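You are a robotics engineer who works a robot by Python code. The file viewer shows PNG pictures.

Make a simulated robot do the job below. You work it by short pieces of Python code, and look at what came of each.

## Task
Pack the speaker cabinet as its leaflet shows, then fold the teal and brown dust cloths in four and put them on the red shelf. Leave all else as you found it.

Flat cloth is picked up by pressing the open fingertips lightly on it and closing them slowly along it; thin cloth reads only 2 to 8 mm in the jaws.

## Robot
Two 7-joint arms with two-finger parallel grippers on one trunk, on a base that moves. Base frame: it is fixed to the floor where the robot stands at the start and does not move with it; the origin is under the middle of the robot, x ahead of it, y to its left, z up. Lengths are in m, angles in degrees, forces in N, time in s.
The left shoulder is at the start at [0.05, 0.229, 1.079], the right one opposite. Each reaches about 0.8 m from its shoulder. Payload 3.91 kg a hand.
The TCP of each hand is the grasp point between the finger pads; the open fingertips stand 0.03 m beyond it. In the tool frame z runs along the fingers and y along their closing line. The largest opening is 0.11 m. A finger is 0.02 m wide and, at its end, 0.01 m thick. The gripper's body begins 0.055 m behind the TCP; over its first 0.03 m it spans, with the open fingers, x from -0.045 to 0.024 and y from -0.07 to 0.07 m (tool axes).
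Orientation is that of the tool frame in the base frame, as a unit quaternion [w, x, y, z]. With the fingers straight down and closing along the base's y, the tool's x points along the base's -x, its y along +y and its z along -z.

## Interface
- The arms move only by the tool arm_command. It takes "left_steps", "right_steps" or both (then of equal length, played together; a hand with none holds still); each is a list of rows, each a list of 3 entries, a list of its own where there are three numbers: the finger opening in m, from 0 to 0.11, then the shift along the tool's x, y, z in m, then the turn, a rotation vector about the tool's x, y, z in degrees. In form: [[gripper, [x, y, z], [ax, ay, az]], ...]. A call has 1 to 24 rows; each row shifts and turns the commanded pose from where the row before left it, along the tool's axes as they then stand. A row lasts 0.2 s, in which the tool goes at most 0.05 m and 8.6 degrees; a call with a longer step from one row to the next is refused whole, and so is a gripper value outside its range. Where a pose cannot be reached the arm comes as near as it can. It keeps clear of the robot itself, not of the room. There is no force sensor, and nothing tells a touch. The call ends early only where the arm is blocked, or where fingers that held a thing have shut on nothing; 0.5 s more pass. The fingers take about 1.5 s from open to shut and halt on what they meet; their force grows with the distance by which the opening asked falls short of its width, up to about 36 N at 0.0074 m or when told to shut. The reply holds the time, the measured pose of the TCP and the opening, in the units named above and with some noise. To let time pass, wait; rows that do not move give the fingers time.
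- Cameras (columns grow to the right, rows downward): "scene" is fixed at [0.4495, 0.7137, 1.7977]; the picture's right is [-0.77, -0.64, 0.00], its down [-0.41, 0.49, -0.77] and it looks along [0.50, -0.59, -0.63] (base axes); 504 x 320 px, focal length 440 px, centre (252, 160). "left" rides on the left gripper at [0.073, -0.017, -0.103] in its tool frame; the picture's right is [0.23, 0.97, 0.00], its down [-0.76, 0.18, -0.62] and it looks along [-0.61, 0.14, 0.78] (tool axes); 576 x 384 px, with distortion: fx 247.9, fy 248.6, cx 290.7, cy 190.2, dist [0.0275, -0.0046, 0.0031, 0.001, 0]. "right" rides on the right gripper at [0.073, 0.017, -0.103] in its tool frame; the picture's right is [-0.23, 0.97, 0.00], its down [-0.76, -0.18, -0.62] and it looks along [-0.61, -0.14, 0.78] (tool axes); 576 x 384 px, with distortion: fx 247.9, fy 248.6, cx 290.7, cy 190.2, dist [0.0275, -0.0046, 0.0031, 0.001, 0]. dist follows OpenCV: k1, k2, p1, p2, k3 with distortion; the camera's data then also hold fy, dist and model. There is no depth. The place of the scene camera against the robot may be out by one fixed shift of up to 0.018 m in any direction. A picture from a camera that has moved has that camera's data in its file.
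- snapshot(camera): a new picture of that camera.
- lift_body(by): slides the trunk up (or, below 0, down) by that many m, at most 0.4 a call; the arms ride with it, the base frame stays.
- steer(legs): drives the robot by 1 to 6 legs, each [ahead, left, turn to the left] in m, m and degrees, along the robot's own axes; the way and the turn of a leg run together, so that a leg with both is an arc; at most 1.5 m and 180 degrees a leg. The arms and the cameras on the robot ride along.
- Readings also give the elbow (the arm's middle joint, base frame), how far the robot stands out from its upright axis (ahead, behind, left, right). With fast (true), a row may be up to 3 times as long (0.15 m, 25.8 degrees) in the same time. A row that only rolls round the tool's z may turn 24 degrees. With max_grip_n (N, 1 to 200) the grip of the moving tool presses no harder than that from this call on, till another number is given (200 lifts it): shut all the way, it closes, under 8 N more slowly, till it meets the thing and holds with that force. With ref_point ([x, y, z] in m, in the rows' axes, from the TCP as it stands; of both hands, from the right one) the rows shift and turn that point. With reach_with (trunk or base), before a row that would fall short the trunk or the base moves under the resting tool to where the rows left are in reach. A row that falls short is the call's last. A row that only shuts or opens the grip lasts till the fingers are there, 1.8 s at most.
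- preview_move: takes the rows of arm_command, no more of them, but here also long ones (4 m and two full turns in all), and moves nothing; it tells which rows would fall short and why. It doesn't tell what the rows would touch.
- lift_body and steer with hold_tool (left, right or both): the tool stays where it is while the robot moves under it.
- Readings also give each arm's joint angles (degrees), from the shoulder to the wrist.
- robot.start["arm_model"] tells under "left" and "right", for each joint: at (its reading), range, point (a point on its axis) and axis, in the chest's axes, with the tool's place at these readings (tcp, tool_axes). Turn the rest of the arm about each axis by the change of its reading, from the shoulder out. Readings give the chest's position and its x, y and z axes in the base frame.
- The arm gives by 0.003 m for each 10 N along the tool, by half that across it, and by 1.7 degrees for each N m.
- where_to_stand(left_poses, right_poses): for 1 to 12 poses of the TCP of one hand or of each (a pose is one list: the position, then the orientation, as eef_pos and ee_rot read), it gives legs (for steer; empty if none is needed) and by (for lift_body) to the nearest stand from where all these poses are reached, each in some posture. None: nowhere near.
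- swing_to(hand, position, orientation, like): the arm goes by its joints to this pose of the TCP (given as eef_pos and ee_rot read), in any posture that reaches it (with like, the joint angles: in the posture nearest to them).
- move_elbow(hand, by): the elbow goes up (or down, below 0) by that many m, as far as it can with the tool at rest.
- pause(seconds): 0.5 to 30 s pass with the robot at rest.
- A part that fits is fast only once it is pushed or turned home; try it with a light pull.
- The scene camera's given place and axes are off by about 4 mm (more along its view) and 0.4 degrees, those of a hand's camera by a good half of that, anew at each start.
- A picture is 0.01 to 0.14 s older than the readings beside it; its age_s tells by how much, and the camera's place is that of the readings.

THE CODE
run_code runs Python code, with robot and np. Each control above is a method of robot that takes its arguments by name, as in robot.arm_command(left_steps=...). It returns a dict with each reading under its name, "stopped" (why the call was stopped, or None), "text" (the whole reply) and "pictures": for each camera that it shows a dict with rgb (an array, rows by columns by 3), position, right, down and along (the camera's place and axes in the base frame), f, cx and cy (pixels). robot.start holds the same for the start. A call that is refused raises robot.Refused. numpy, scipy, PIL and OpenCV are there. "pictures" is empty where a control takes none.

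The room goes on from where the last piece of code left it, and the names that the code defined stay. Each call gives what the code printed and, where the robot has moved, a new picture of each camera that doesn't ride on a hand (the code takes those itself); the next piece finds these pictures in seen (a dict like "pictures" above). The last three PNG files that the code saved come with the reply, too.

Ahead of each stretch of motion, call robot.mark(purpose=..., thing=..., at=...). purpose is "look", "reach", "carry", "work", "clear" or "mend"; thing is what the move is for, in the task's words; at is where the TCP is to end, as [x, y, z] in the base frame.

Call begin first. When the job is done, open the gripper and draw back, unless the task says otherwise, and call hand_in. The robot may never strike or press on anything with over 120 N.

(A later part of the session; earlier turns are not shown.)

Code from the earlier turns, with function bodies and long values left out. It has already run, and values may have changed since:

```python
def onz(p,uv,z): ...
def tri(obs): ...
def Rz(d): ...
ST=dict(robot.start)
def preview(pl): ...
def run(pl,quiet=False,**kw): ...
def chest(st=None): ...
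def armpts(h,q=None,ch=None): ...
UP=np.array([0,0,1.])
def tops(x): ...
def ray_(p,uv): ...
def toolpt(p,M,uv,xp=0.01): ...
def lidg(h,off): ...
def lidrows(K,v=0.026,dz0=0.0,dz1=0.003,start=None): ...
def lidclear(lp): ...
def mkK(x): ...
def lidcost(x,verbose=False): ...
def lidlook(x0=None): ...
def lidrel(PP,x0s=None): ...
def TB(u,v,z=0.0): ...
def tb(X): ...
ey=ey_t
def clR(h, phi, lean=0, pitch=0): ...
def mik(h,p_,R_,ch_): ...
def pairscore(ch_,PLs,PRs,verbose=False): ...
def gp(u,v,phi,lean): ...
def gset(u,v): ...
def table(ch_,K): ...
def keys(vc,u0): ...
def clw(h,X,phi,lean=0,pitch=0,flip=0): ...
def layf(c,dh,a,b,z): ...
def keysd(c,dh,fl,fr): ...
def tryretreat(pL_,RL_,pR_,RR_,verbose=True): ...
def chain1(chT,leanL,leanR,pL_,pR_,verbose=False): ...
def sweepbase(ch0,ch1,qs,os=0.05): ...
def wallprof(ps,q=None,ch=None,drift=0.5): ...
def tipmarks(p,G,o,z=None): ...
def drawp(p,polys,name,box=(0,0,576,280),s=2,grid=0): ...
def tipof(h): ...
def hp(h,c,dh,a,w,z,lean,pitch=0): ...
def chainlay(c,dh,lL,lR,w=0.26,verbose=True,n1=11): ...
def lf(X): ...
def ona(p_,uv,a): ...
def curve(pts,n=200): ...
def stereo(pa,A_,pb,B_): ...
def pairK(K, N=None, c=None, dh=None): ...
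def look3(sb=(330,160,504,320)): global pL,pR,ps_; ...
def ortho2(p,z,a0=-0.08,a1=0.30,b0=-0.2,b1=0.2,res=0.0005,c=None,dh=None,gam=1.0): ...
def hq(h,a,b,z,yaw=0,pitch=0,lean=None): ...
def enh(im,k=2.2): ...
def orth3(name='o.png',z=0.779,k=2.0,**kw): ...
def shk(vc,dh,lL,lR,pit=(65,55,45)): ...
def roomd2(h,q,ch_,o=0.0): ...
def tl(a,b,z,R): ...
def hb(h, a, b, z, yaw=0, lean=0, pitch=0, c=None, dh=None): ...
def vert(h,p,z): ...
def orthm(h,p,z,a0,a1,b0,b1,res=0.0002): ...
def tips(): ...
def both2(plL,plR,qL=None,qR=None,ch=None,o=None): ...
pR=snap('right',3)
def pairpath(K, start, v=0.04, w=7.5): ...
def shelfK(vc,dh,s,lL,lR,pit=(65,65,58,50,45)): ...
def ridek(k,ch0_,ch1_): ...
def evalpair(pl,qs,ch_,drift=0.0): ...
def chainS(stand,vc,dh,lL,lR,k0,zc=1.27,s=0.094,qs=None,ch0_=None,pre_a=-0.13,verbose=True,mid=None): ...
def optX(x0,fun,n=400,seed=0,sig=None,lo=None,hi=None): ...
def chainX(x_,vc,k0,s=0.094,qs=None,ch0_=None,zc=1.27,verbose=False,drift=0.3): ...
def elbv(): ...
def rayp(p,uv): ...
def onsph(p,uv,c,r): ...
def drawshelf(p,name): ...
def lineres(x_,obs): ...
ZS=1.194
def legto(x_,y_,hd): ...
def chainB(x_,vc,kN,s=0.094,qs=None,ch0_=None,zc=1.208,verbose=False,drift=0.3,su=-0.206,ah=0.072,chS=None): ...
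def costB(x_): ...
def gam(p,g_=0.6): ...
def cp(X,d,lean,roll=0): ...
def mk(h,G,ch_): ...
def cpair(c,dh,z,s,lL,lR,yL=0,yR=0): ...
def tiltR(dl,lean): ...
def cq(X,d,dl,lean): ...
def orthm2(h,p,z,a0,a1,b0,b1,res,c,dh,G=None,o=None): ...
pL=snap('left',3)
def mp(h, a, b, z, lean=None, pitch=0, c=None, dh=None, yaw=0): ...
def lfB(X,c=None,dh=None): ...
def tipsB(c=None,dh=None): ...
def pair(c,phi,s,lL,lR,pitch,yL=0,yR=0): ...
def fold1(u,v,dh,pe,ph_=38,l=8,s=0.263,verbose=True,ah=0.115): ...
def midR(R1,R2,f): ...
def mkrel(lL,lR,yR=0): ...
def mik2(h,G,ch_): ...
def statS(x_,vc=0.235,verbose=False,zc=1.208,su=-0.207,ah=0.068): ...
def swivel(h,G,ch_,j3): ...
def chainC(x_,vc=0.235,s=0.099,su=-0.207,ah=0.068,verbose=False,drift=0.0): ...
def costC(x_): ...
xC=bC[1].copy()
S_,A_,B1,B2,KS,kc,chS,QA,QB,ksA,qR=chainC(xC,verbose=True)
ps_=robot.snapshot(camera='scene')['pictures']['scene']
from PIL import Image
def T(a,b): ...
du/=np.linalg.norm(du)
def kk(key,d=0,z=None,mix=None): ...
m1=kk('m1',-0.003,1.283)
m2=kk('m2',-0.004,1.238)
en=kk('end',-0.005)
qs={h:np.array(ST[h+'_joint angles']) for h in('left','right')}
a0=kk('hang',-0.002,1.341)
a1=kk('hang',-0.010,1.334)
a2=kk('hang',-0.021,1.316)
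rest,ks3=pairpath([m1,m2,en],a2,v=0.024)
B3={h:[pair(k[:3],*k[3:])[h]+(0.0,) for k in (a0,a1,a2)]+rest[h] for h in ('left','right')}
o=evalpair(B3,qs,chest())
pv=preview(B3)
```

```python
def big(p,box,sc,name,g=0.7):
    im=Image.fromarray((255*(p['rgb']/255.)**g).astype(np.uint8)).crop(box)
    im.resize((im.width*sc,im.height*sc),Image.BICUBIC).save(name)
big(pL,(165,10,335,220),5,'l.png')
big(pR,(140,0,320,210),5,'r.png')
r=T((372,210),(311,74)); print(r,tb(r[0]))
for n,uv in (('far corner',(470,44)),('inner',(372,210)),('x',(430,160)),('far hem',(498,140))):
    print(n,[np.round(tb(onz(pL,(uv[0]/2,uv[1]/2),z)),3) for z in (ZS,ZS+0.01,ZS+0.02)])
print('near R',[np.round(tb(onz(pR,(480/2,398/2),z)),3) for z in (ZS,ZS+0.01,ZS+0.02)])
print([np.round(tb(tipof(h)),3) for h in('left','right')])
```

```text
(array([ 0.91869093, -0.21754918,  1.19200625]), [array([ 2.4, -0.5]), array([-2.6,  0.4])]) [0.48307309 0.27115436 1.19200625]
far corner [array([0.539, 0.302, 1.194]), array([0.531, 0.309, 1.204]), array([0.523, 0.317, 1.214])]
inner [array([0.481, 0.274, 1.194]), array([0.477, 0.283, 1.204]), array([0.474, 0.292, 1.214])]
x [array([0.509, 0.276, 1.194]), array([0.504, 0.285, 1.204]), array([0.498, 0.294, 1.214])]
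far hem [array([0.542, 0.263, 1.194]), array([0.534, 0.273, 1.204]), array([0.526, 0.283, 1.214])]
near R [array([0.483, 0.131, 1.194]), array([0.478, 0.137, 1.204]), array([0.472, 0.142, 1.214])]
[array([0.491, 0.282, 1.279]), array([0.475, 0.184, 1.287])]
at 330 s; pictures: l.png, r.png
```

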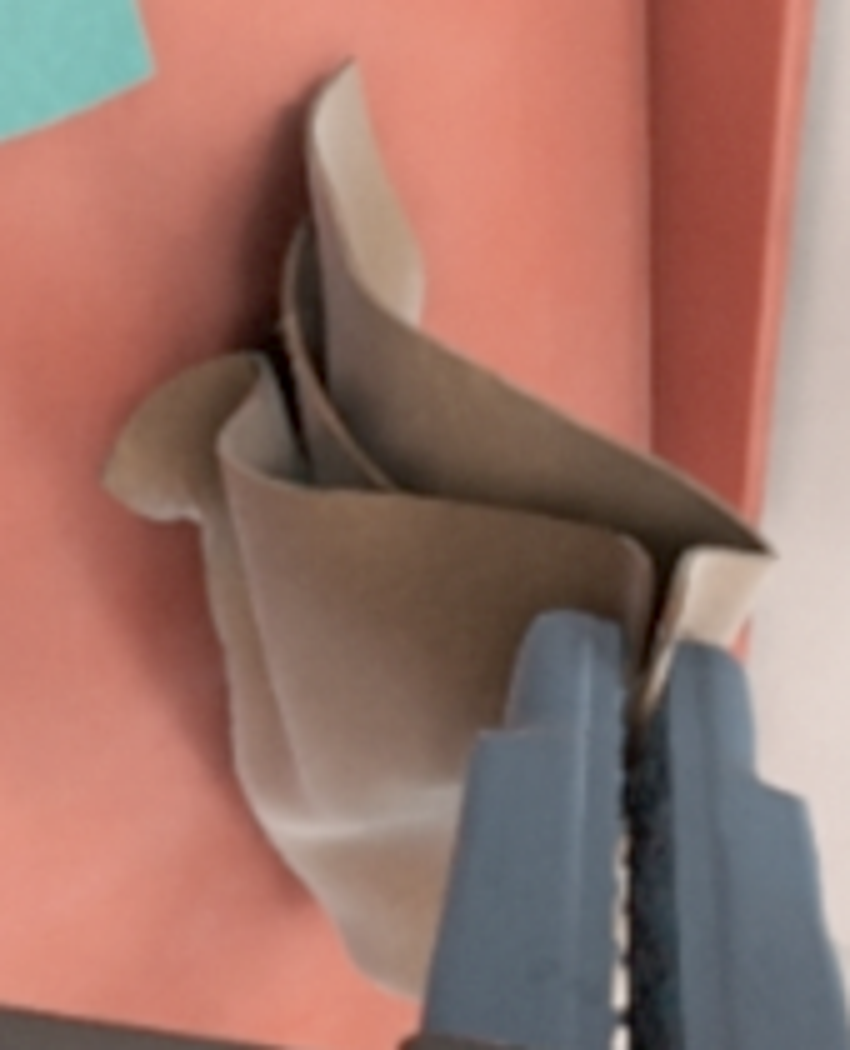

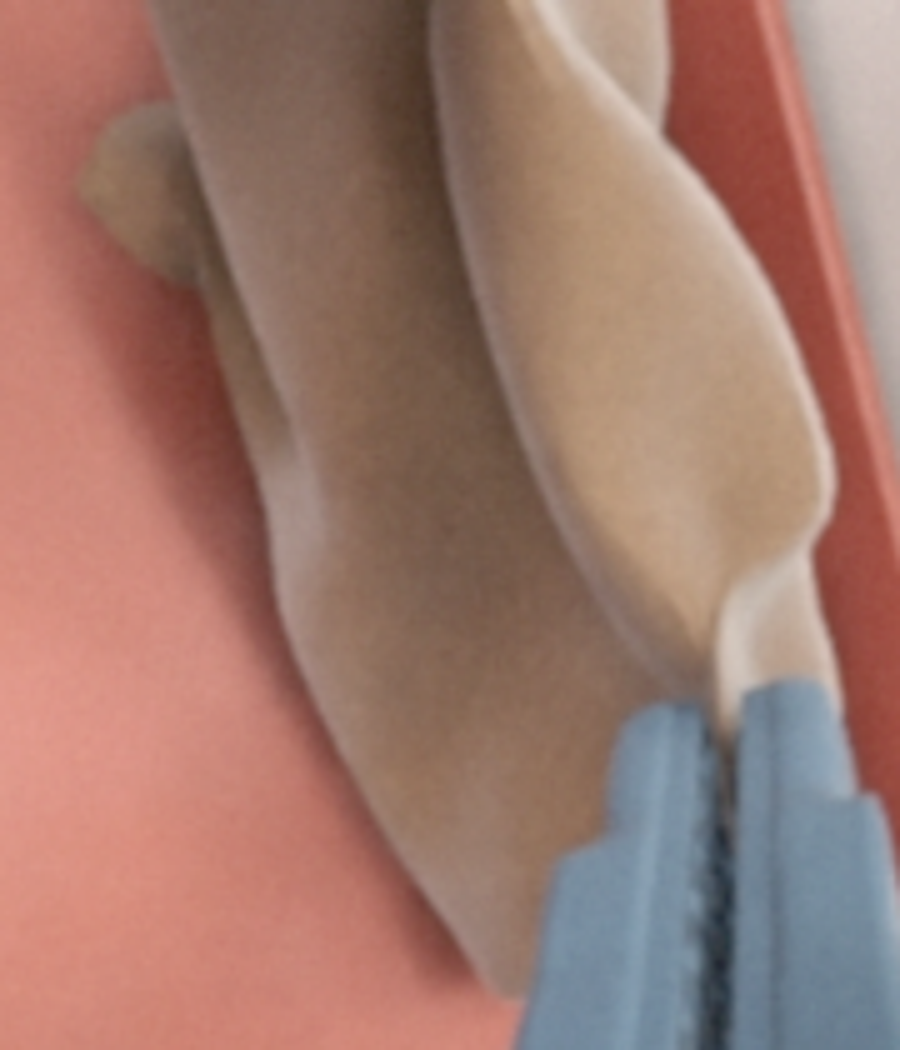

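```python
cur=ks3[1].copy()
qs={h:np.array(ST[h+'_joint angles']) for h in('left','right')}
for d,z,p in ((0.0,1.362,72),(0.008,1.362,76),(0.015,1.362,80),(0.02,1.36,84),(0.008,1.37,80)):
    top=kk('hang',d,z); top[7]=p
    mid=kk('hang',-0.028,1.325); mid[5:8]=0.5*(cur[5:8]+top[5:8])
    P,ks=pairpath([mid,top],cur,v=0.035)
    o=evalpair(P,qs,chest())
    print(d,z,p,len(ks),o[0] if isinstance(o,tuple) else o)
    print('   ',preview(P)[:200])
```

```text
0.0 1.362 72 3 {'left': {'e': np.float64(0.0), 'm': 25, 'j': 2, 'at': 2, 'room': 0.085, 'rat': 0, 'self': 0.099}, 'right': {'e': np.float64(0.0), 'm': 22, 'j': 5, 'at': 2, 'room': 0.072, 'rat': 0, 'self': 0.109}, 'apart': 0.045, 'aat': 0}
    every row is in reach
0.008 1.362 76 4 {'left': {'e': np.float64(0.0), 'm': 26, 'j': 2, 'at': 3, 'room': 0.08, 'rat': 0, 'self': 0.102}, 'right': {'e': np.float64(0.0), 'm': 21, 'j': 5, 'at': 3, 'room': 0.068, 'rat': 0, 'self': 0.111}, 'apart': 0.045, 'aat': 0}
    every row is in reach
0.015 1.362 80 4 {'left': {'e': np.float64(0.0), 'm': 27, 'j': 2, 'at': 3, 'room': 0.078, 'rat': 0, 'self': 0.105}, 'right': {'e': np.float64(0.0), 'm': 20, 'j': 5, 'at': 3, 'room': 0.066, 'rat': 0, 'self': 0.112}, 'apart': 0.045, 'aat': 0}
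    every row is in reach
0.02 1.36 84 5 {'left': {'e': np.float64(0.0), 'm': 28, 'j': 2, 'at': 4, 'room': 0.075, 'rat': 0, 'self': 0.108}, 'right': {'e': np.float64(0.0), 'm': 19, 'j': 5, 'at': 3, 'room': 0.064, 'rat': 0, 'self': 0.113}, 'apart': 0.045, 'aat': 0}
    every row is in reach
0.008 1.37 80 4 {'left': {'e': np.float64(0.0), 'm': 28, 'j': 2, 'at': 3, 'room': 0.077, 'rat': 0, 'self': 0.106}, 'right': {'e': np.float64(0.0), 'm': 20, 'j': 5, 'at': 3, 'room': 0.066, 'rat': 0, 'self': 0.113}, 'apart': 0.045, 'aat': 0}
    every row is in reach
at 330 s; pictures: scene
```

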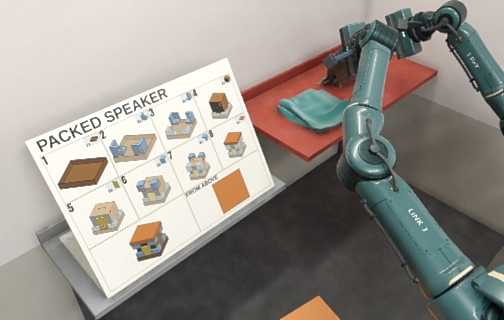

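```python
top=kk('hang',0.008,1.367); top[7]=77
mid=kk('hang',-0.032,1.33); mid[5:8]=0.5*(cur[5:8]+top[5:8])
P,ks=pairpath([mid,top],cur,v=0.028)
pv=preview(P); print(pv,len(ks)); assert 'every row is in reach' in str(pv)
robot.mark(purpose='mend',thing='brown dust cloth',at=[float(x) for x in P['left'][-1][0]])
run(P)
print(elbv())
look3((290,0,420,100))
```

```text
every row is in reach 4
  left p [ 0.967  -0.2035  1.3694] err mm [ 1.1  0.  -1.2] deg [ 0.1 -0.   0.2] open 0.0038 q [107.6, 3.5, -79.8, 36.5, -113.7, 36.7, 117.1] elb [0.6579, 0.1432, 1.3051]
  right p [ 0.9327 -0.3176  1.377 ] err mm [ 0.3 -0.1  0.1] deg [-0.3  0.1  0. ] open 0.0032 q [95.2, 2.4, -30.4, 37.2, -141.4, 49.1, -87.1] elb [0.4971, -0.2879, 1.2541]
  t 332.0 base [0.2565, 0.0592, -22.1] chest [0.2527, 0.0609, 1.2081] out [0.8, 0.3, 0.3, 0.3]
0.17
at 333 s; pictures: scene, l.png, r.png, a.png
```

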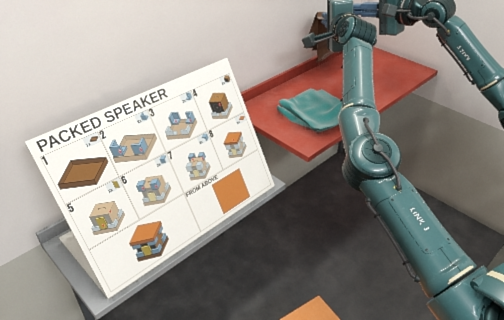

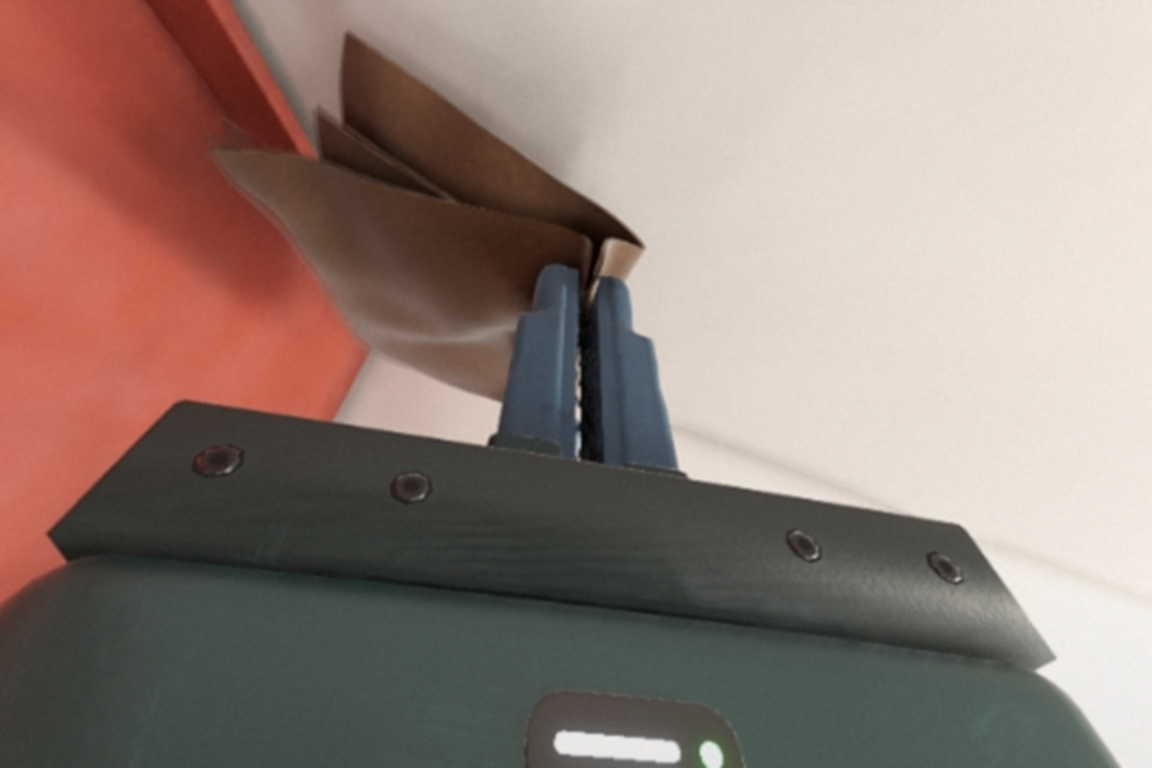

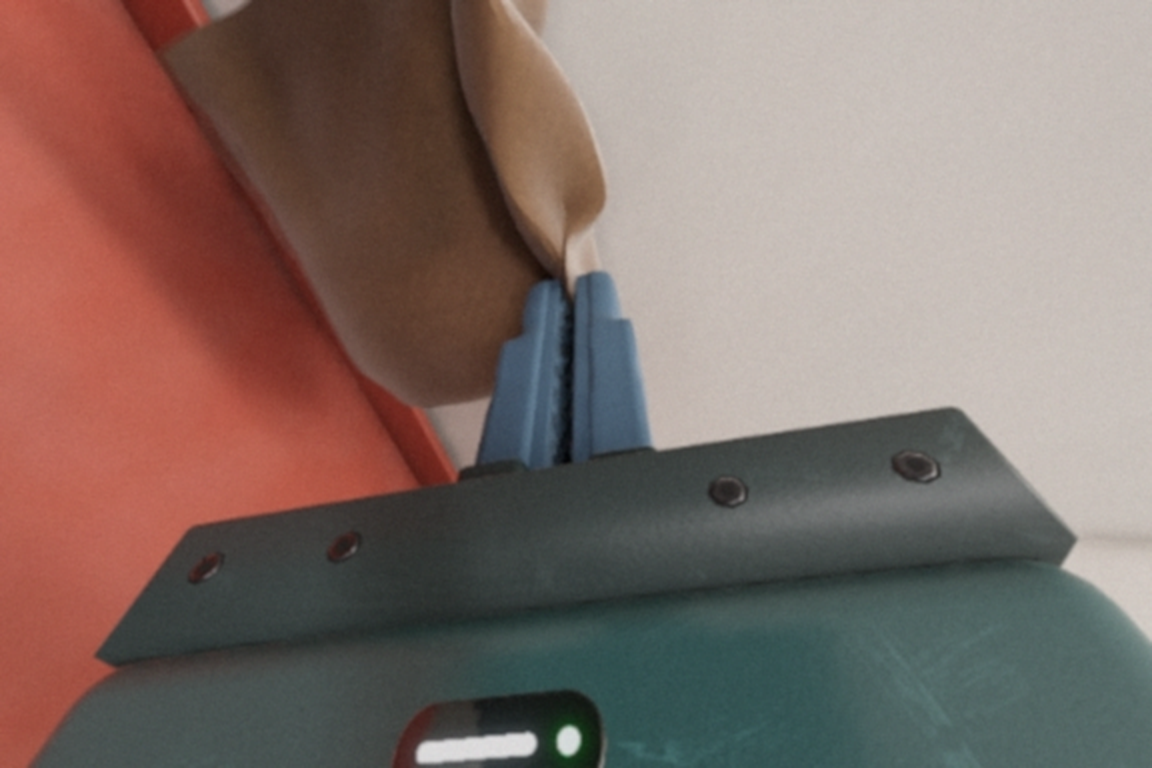

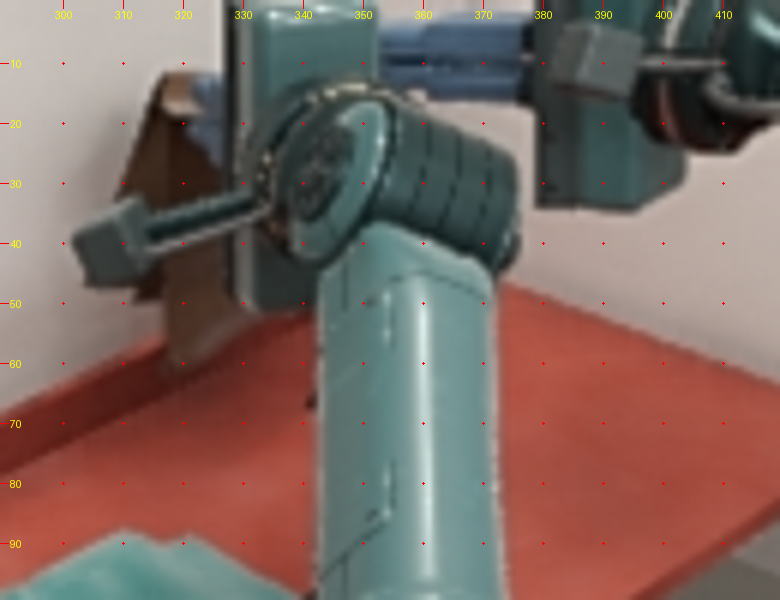

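```python
import time; time.sleep(1.0)
look3((290,0,420,100))
big(pL,(90,5,335,220),4,'l.png')
big(pR,(60,0,320,215),4,'r.png')
print([np.round(tb(tipof(h)),3) for h in('left','right')])
```

```text
[array([0.552, 0.273, 1.364]), array([0.536, 0.175, 1.37 ])]
at 334 s; pictures: a.png, l.png, r.png
```

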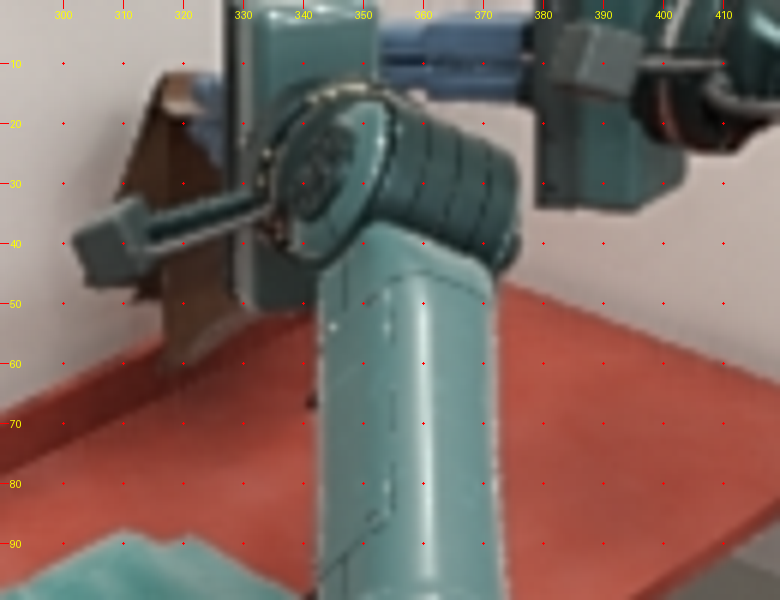

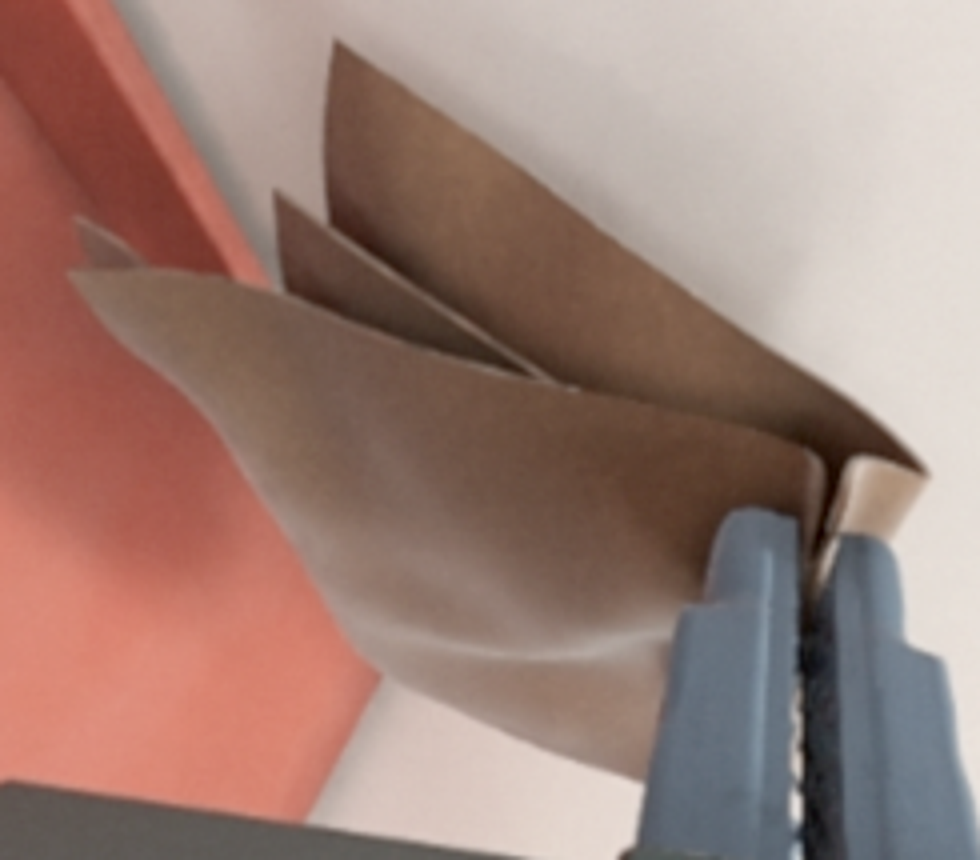

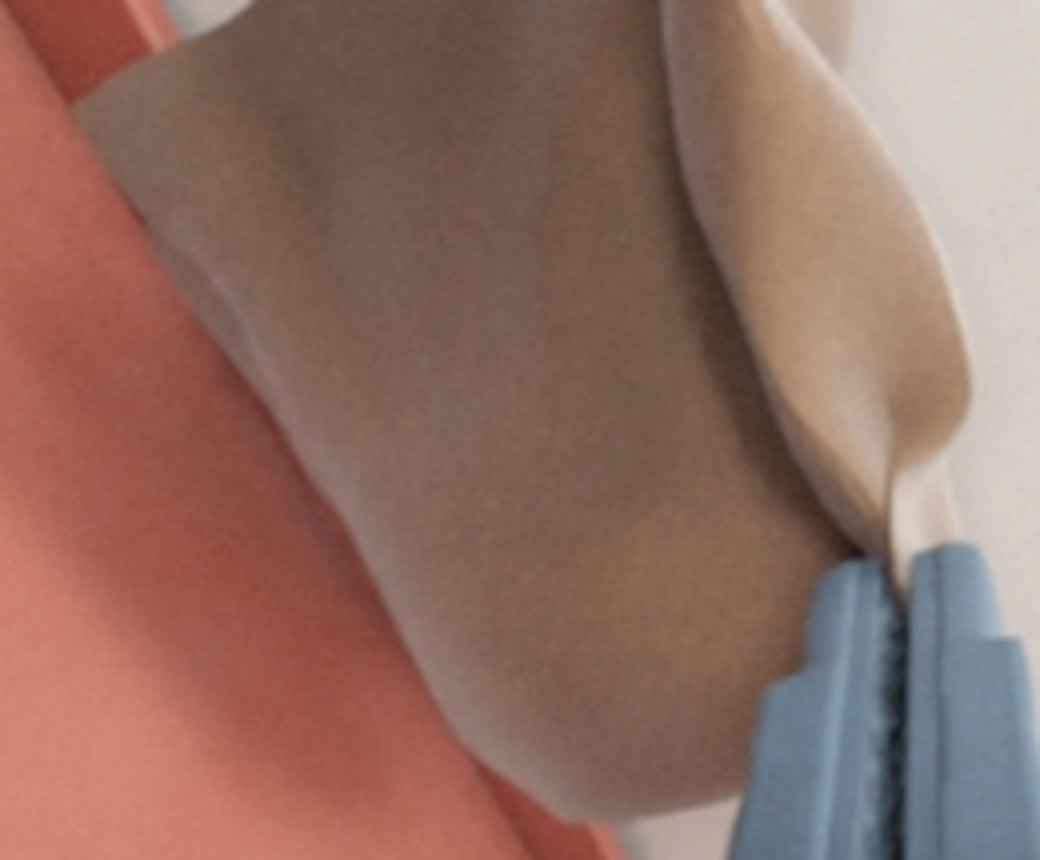

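```python
r=tri([(pL,(107.3,72.9)),(pR,(78,26.2))]); print('L1',np.round(tb(r[0]),3),r[1])
r=tri([(pL,(107.3,72.9)),(pR,(78,26.2)),(ps_,(316.7,61.5))]); print('L1 3',np.round(tb(r[0]),3),r[1])
for n,uv in (('L2',(109.3,59)),('L3',(159,52.5)),('L4',(174,14.8))):
    print(n,[np.round(tb(onz(pL,uv,z)),3) for z in (1.22,1.23,1.24,1.25,1.26,1.27)])
for n,uv in (('R corner',(205,204)),('R hem',(175,185)),('L2 hem',(110,80))):
    print(n,[np.round(tb(onz(pR,uv,z)),3) for z in (1.23,1.24,1.25,1.26,1.27)])
r=tri([(pL,(183,171)),(pR,(175,185))]); print('hem',np.round(tb(r[0]),3),r[1])
im=Image.fromarray((255*(ps_['rgb']/255.)**0.7).astype(np.uint8)).crop((295,5,355,75)).resize((840,980),Image.BICUBIC); im.save('s.png')
```

```text
L1 [0.564 0.269 1.243] [array([ 5.2, -0.9]), array([-5.5,  0.1])]
L1 3 [0.568 0.27  1.238] [array([ 0.5, -9.4]), array([-5.6,  0.6]), array([ 1.5, -0.9])]
L2 [array([0.581, 0.252, 1.22 ]), array([0.575, 0.263, 1.23 ]), array([0.569, 0.273, 1.24 ]), array([0.563, 0.283, 1.25 ]), array([0.557, 0.293, 1.26 ]), array([0.551, 0.303, 1.27 ])]
L3 [array([0.625, 0.22 , 1.22 ]), array([0.616, 0.232, 1.23 ]), array([0.607, 0.244, 1.24 ]), array([0.598, 0.256, 1.25 ]), array([0.589, 0.269, 1.26 ]), array([0.58 , 0.281, 1.27 ])]
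L4 [array([0.66 , 0.229, 1.22 ]), array([0.648, 0.241, 1.23 ]), array([0.637, 0.252, 1.24 ]), array([0.626, 0.264, 1.25 ]), array([0.615, 0.276, 1.26 ]), array([0.604, 0.287, 1.27 ])]
R corner [array([0.596, 0.095, 1.23 ]), array([0.586, 0.102, 1.24 ]), array([0.576, 0.11 , 1.25 ]), array([0.566, 0.117, 1.26 ]), array([0.557, 0.125, 1.27 ])]
R hem [array([0.575, 0.137, 1.23 ]), array([0.566, 0.142, 1.24 ]), array([0.557, 0.148, 1.25 ]), array([0.549, 0.153, 1.26 ]), array([0.54 , 0.158, 1.27 ])]
L2 hem [array([0.577, 0.236, 1.23 ]), array([0.568, 0.236, 1.24 ]), array([0.559, 0.236, 1.25 ]), array([0.551, 0.236, 1.26 ]), array([0.542, 0.236, 1.27 ])]
hem [0.548 0.153 1.259] [array([ 1.2, -0.4]), array([-1.5,  0.5])]
at 334 s; pictures: s.png
```

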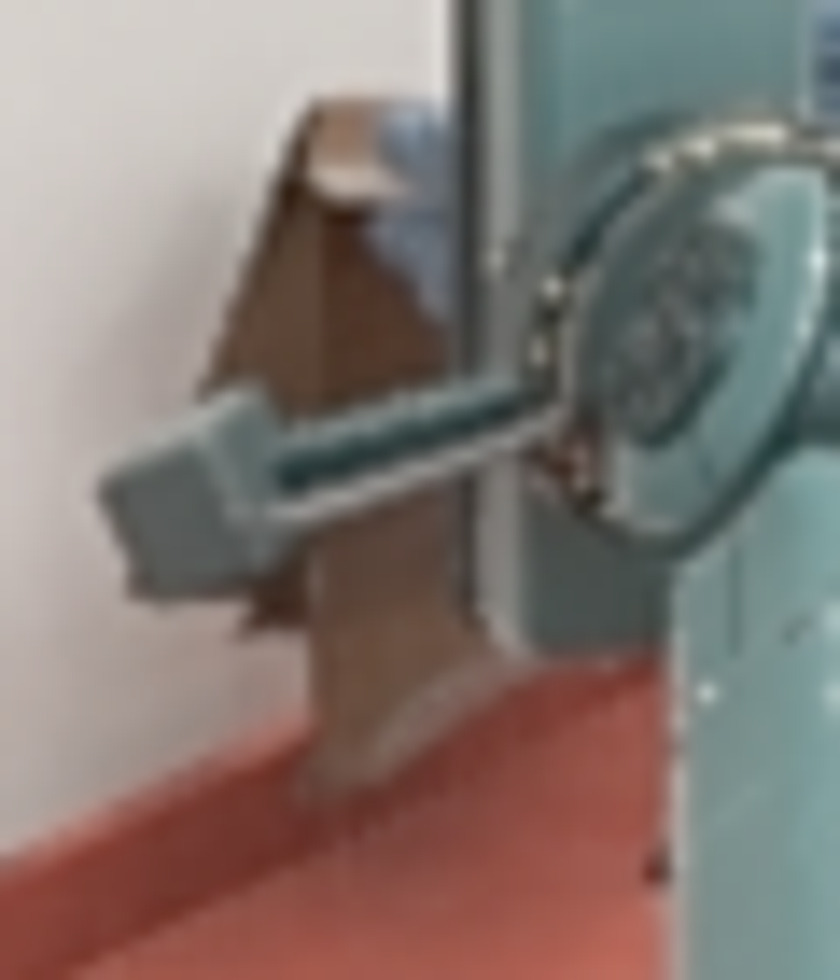

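```python
u_h=tb(KS['hang'][:3])[0]; u_e=tb(KS['end'][:3])[0]
us=[tb(KS[k][:3])[0] for k in ('end','m2','m1','m0','hang')]
def key(u,z,p):
    k=kk('hang',(u-u_h)/((u_h-u_e)/np.linalg.norm((KS['hang']-KS['end'])[:2])),z)
    for i in (5,6): k[i]=np.interp(u,us,[KS[n][i] for n in ('end','m2','m1','m0','hang')])
    k[7]=p
    return k
KK=[key(*a) for a in ((0.545,1.345,77),(0.534,1.332,76),(0.518,1.323,74),(0.502,1.311,70),(0.486,1.292,63.5),(0.468,1.271,56.5),(0.449,1.253,49.5),(0.430,1.237,43),(0.412,1.222,38),(0.394,1.208,35.1))]
B4={h:[pair(k[:3],*k[3:])[h]+(0.0,) for k in KK] for h in ('left','right')}
for k in KK: print(np.round(tb(k[:3]),3),np.round(k[5:8],1))
qs={h:np.array(ST[h+'_joint angles']) for h in('left','right')}
o=evalpair(B4,qs,chest()); print(o[0] if isinstance(o,tuple) else o)
pv=preview(B4); print(pv)
assert 'every row is in reach' in str(pv)
robot.mark(purpose='carry',thing='brown dust cloth',at=[float(x) for x in B4['left'][-1][0]])
run({h:B4[h][:5] for h in B4})
print(elbv())
look3((290,10,420,100))
```

```text
[0.545 0.224 1.345] [12.1 14.4 77. ]
[0.534 0.226 1.332] [11.9 14.5 76. ]
[0.518 0.228 1.323] [10.6 15.3 74. ]
[0.502 0.23  1.311] [ 8.9 16.3 70. ]
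[0.486 0.233 1.292] [ 7.2 17.4 63.5]
[0.468 0.235 1.271] [ 4.5 19.  56.5]
[0.449 0.238 1.253] [ 1.7 20.7 49.5]
[0.43  0.241 1.237] [-0.8 22.2 43. ]
[0.412 0.243 1.222] [-2.3 23.1 38. ]
[0.394 0.246 1.208] [-3.4 23.8 35.1]
{'left': {'e': np.float64(0.0), 'm': 27, 'j': 2, 'at': 8, 'room': 0.048, 'rat': 6, 'self': 0.102}, 'right': {'e': np.float64(0.0), 'm': 17, 'j': 6, 'at': 9, 'room': 0.03, 'rat': 9, 'self': 0.115}, 'apart': 0.038, 'aat': 9}
every row is in reach
  left p [ 0.9091 -0.1919  1.3018] err mm [ 0.7  0.  -0.5] deg [ 0.1 -0.1 -0.1] open 0.0035 q [108.5, 11.0, -86.6, 59.8, -117.7, 53.8, 137.5] elb [0.67, 0.182, 1.3049]
  right p [ 0.8764 -0.3049  1.3081] err mm [-0.1 -0.  -0.6] deg [-0.3  0.1 -0. ] open 0.0032 q [83.4, 9.8, -29.1, 62.1, -139.6, 70.4, -78.3] elb [0.4821, -0.325, 1.188]
  t 335.2 base [0.2566, 0.0592, -22.1] chest [0.2529, 0.0608, 1.2059] out [0.75, 0.3, 0.33, 0.34]
0.132
at 335 s; pictures: scene, l.png, r.png, a.png
```

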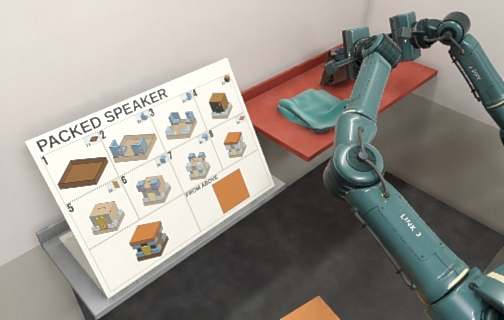

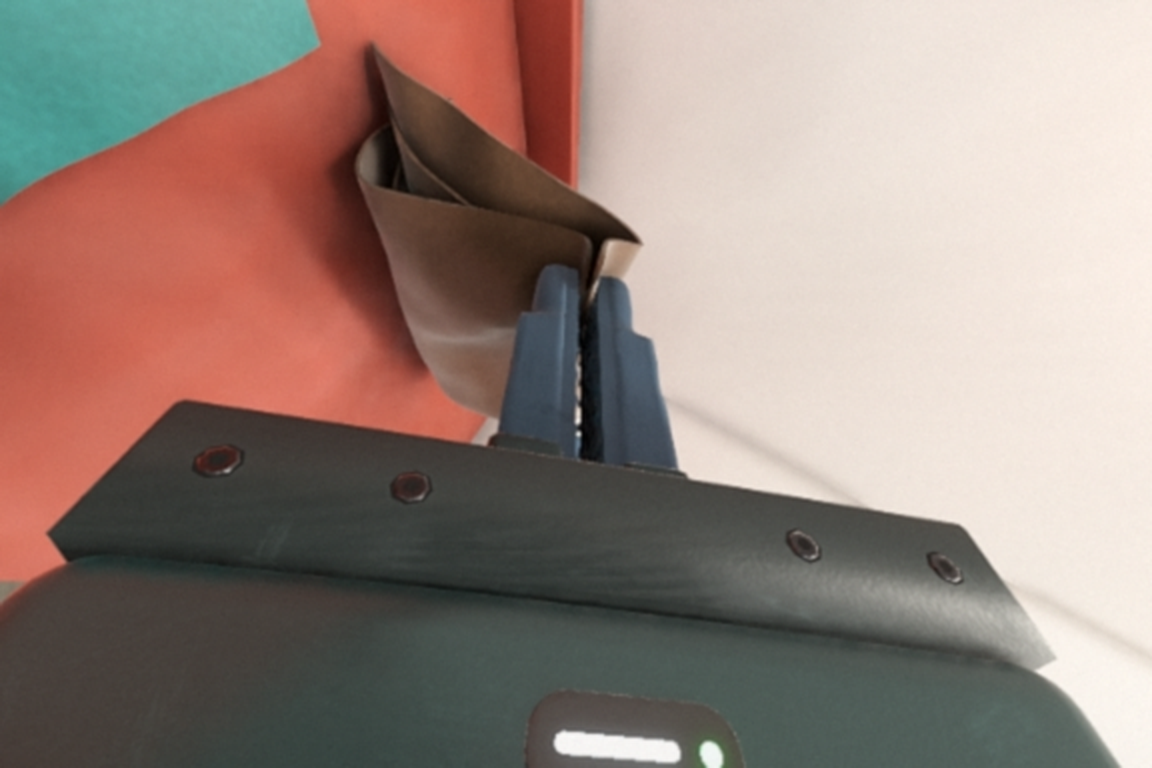

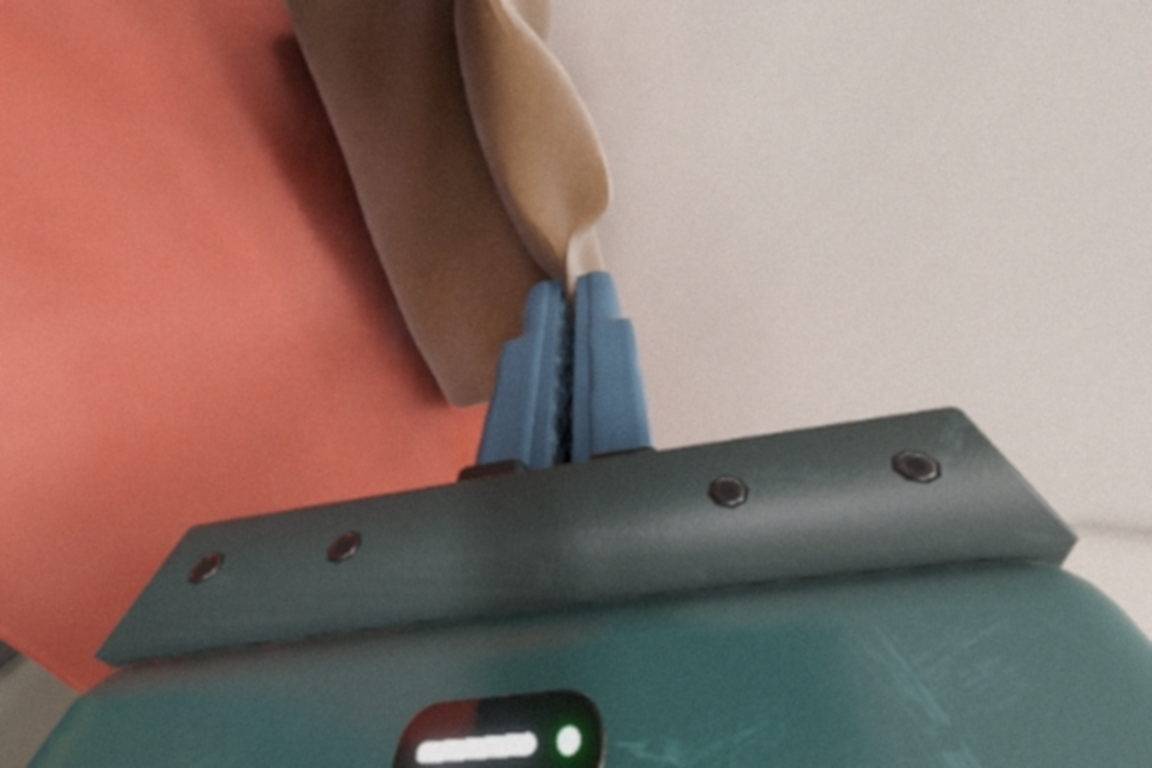

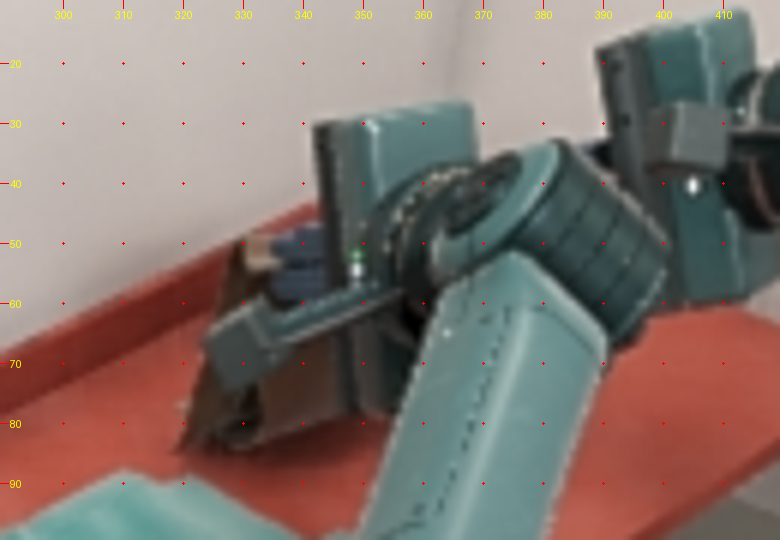

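```python
qs={h:np.array(ST[h+'_joint angles']) for h in('left','right')}
B5={h:B4[h][5:] for h in B4}
for dr in (0,0.5,1.0,-0.5):
    o=evalpair(B5,qs,chest(),dr); print(dr,o[0] if isinstance(o,tuple) else o)
r=tri([(pL,(186.5,21.5)),(ps_,(319,85))]); print('L4',np.round(tb(r[0]),3),r[1])
print('near R',[np.round(tb(onz(pR,(455/2,405/2),z)),3) for z in (ZS,ZS+0.01,ZS+0.02)])
```

```text
0 {'left': {'e': np.float64(0.0), 'm': 27, 'j': 2, 'at': 3, 'room': 0.048, 'rat': 1, 'self': 0.1}, 'right': {'e': np.float64(0.0), 'm': 16, 'j': 6, 'at': 4, 'room': 0.033, 'rat': 4, 'self': 0.129}, 'apart': 0.038, 'aat': 4}
0.5 {'left': {'e': np.float64(0.0), 'm': 27, 'j': 2, 'at': 3, 'room': 0.048, 'rat': 1, 'self': 0.1}, 'right': {'e': np.float64(0.0), 'm': 16, 'j': 6, 'at': 4, 'room': 0.036, 'rat': 4, 'self': 0.128}, 'apart': 0.038, 'aat': 4}
1.0 {'left': {'e': np.float64(0.0), 'm': 27, 'j': 2, 'at': 3, 'room': 0.048, 'rat': 1, 'self': 0.1}, 'right': {'e': np.float64(0.0), 'm': 15, 'j': 6, 'at': 4, 'room': 0.039, 'rat': 4, 'self': 0.128}, 'apart': 0.038, 'aat': 4}
-0.5 {'left': {'e': np.float64(0.0), 'm': 27, 'j': 2, 'at': 3, 'room': 0.048, 'rat': 1, 'self': 0.1}, 'right': {'e': np.float64(0.0), 'm': 17, 'j': 6, 'at': 4, 'room': 0.03, 'rat': 4, 'self': 0.129}, 'apart': 0.038, 'aat': 4}
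L4 [0.53  0.304 1.192] [array([ 1.1, -1. ]), array([0.3, 0.2])]
near R [array([0.495, 0.127, 1.194]), array([0.488, 0.133, 1.204]), array([0.481, 0.139, 1.214])]
at 335 s; pictures: none, as the robot has not moved
```

```python
robot.mark(purpose='carry',thing='brown dust cloth',at=[float(x) for x in B5['left'][-1][0]])
run(B5)
print(elbv())
look3((290,20,440,130))
```

```text
left p [ 0.8238 -0.1788  1.2299] err mm [-0.  -0.4  0.4] deg [-0.2 -0.1  0.1] open 0.0035 q [109.5, 4.6, -87.5, 61.4, -104.1, 82.8, 141.4] elb [0.6579, 0.1501, 1.3139]
  right p [ 0.7941 -0.2885  1.2368] err mm [-1.  -0.7  1.1] deg [ 0.  -0.2  0.1] open 0.0038 q [77.6, 13.4, -24.6, 71.2, -126.7, 98.1, -69.9] elb [0.468, -0.3422, 1.1622]
  t 336.9 base [0.2565, 0.0592, -22.1] chest [0.2524, 0.0609, 1.2092] out [0.66, 0.3, 0.3, 0.36]
0.113
at 337 s; pictures: scene, l.png, r.png, a.png
```

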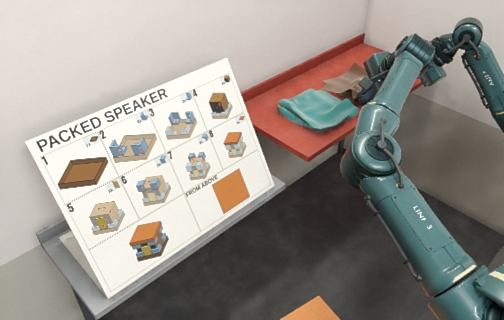

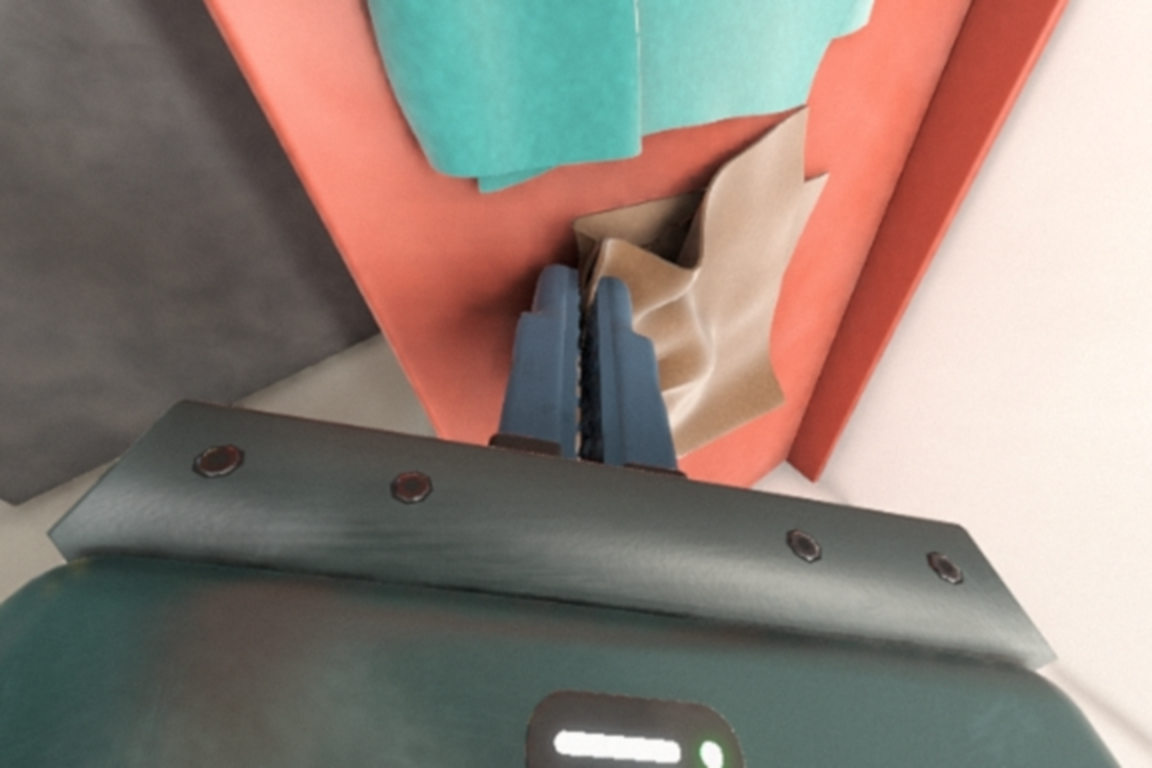

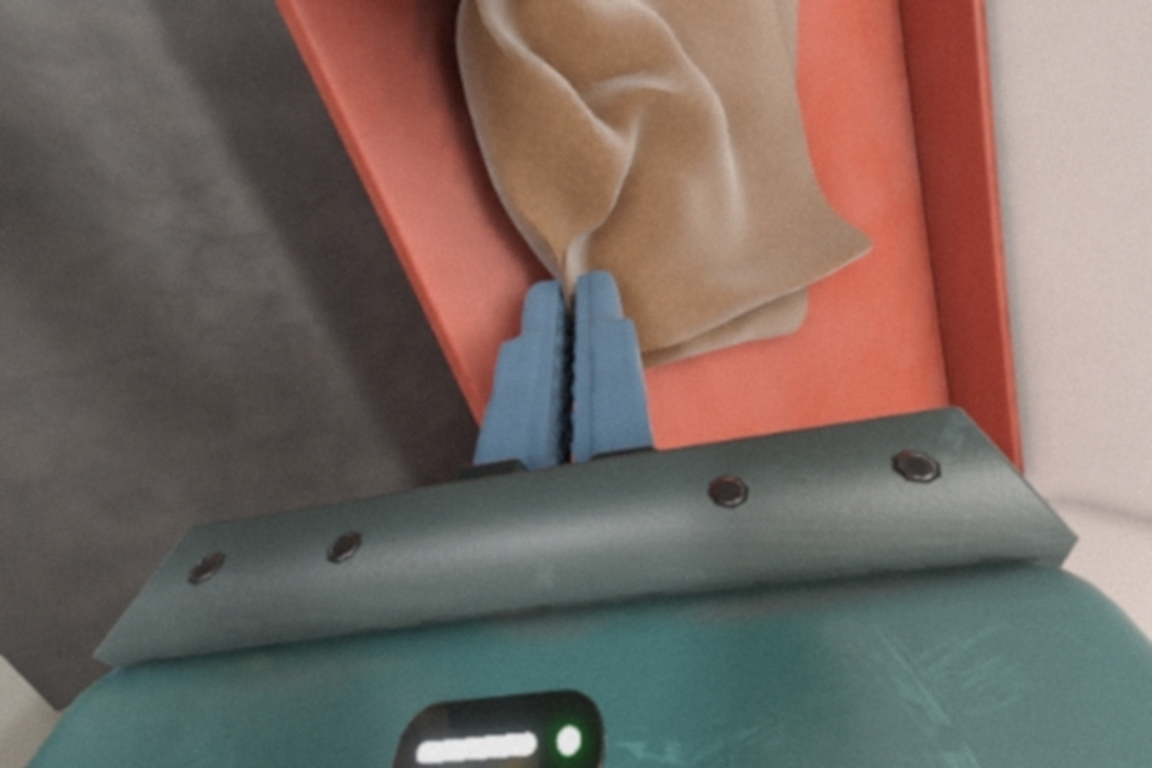

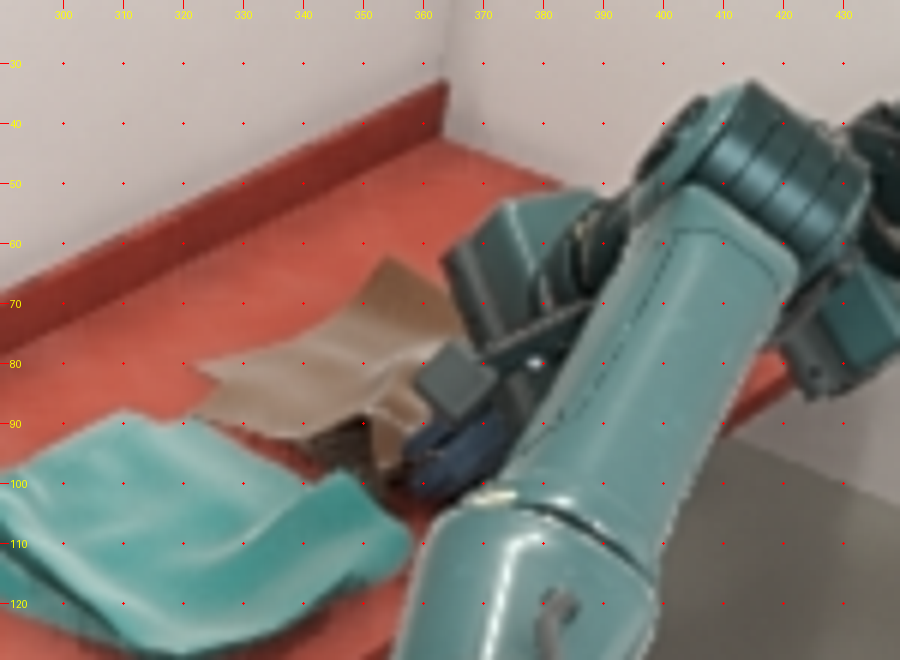

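```python
for n,a,b in (('R top corner',(784,404),(872,243)),):
    r=T(a,b); print(n,np.round(tb(r[0]),3),r[1])
r=tri([(pL,(392,202)),(pR,(436,121.5)),(ps_,(354,62))]); print('Rtop3',np.round(tb(r[0]),3),r[1])
r=tri([(pL,(403,52.5)),(ps_,(321,88.5))]); print('L4',np.round(tb(r[0]),3),r[1])
r=tri([(pL,(414.5,86.5)),(ps_,(321.5,80))]); print('L2',np.round(tb(r[0]),3),r[1])
r=tri([(pL,(320,77)),(ps_,(346,98))]); print('teal ridge',np.round(tb(r[0]),3),r[1])
print('R bottom corner',np.round(tb(onz(pR,(402,165),ZS+0.003)),3))
print([np.round(tb(tipof(h)),3) for h in('left','right')])
big(pL,(270,30,430,240),5,'l.png',0.9)
```

```text
R top corner [0.518 0.165 1.218] [array([2. , 0.3]), array([-2.8,  1. ])]
Rtop3 [0.521 0.164 1.216] [array([ 2.2, -1.9]), array([-3. ,  0.9]), array([ 0.8, -0.5])]
L4 [0.518 0.31  1.189] [array([1.2, 0.5]), array([0. , 0.4])]
L2 [0.546 0.274 1.188] [array([1.1, 0.7]), array([-0.1,  0.4])]
teal ridge [0.421 0.334 1.213] [array([ 2.5, -0.4]), array([0.3, 0.4])]
R bottom corner [0.496 0.136 1.197]
[array([0.401, 0.295, 1.205]), array([0.385, 0.197, 1.213])]
at 337 s; pictures: l.png
```

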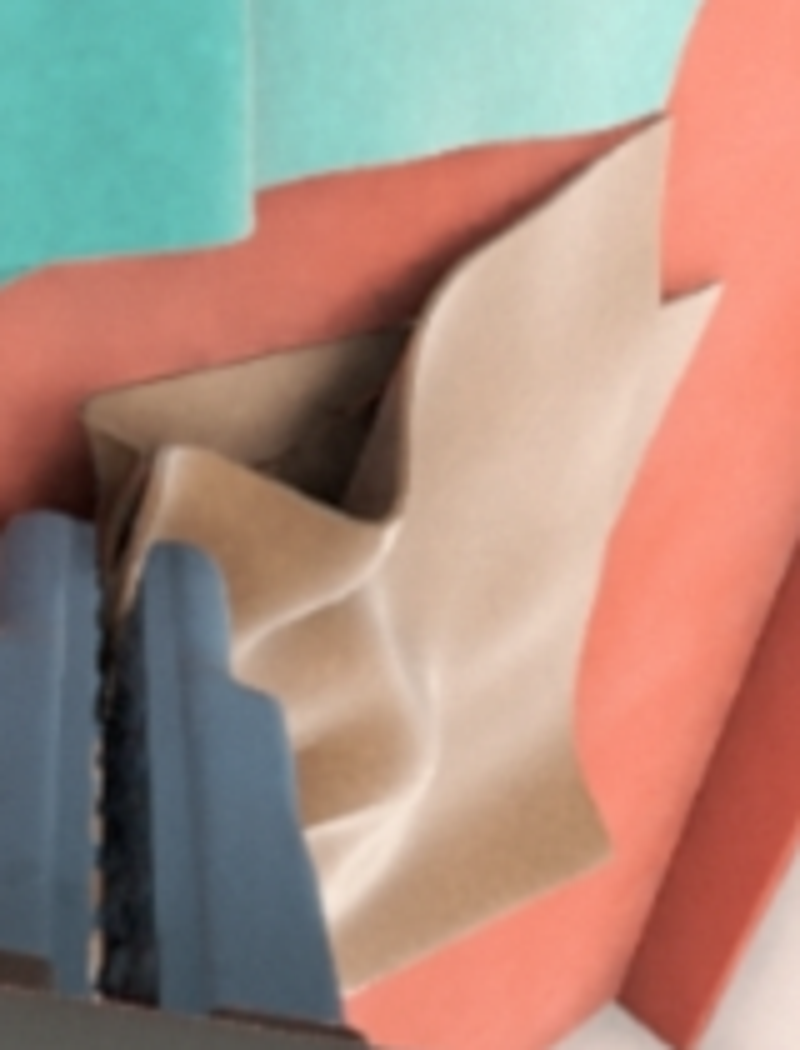

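```python
dh=xC[2]
dk=Rz(dh)@np.array([-1.,0,0]); dv=np.r_[ey,0]
print(dh,dk,dv, np.round(tb(np.array([0.8,-0.2,1.2])+dk)-tb(np.array([0.8,-0.2,1.2])),3))
qs={h:np.array(ST[h+'_joint angles']) for h in('left','right')}
def elv(q):
    p,R,P=armpts('right',q); return round(float(tb(P[3])[1]+0.013),3)
print(elv(qs['right']),elbv())
def rel(offs):
    return {h:[(B5[h][-1][0]+UP*a+dk*b+dv*c,B5[h][-1][1],0.018) for a,b,c in offs] for h in('left','right')}
for offs in ([(0.003,0.002,0),(0.006,0.010,0),(0.013,0.027,0.002),(0.030,0.045,0.015)],
             [(0.003,0.002,0),(0.006,0.010,0),(0.013,0.025,0.004),(0.032,0.038,0.022),(0.06,0.042,0.05)],
             ):
    P=rel(offs); o,Q=evalpair(P,qs,chest()); print(o); print([elv(q) for q in Q['right']]); print(np.round(Q['right'][-1]),np.round(Q['left'][-1]))
```

```text
-14.312698110294065 [-0.96896097  0.24721376  0.        ] [0.10452846 0.9945219  0.        ] [-0.99   0.145  0.   ]
0.114 0.113
{'left': {'e': np.float64(0.0), 'm': 24, 'j': 7, 'at': 3, 'room': 0.058, 'rat': 0, 'self': 0.102}, 'right': {'e': np.float64(0.0), 'm': 12, 'j': 6, 'at': 3, 'room': 0.015, 'rat': 3, 'self': 0.134}, 'apart': 0.038, 'aat': 1}
[0.111, 0.106, 0.099, 0.095]
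[  79.   17.  -28.   82. -120.  102.  -59.] [ 113.   10.  -85.   74. -102.   89.  147.]
{'left': {'e': np.float64(0.0), 'm': 23, 'j': 6, 'at': 4, 'room': 0.058, 'rat': 0, 'self': 0.102}, 'right': {'e': np.float64(0.0), 'm': 13, 'j': 6, 'at': 4, 'room': 0.02, 'rat': 2, 'self': 0.134}, 'apart': 0.038, 'aat': 1}
[0.111, 0.106, 0.1, 0.101, 0.111]
[  85.   14.  -32.   79. -118.  102.  -55.] [116.  15. -83.  76. -99.  91. 145.]
at 337 s; pictures: none, as the robot has not moved
```

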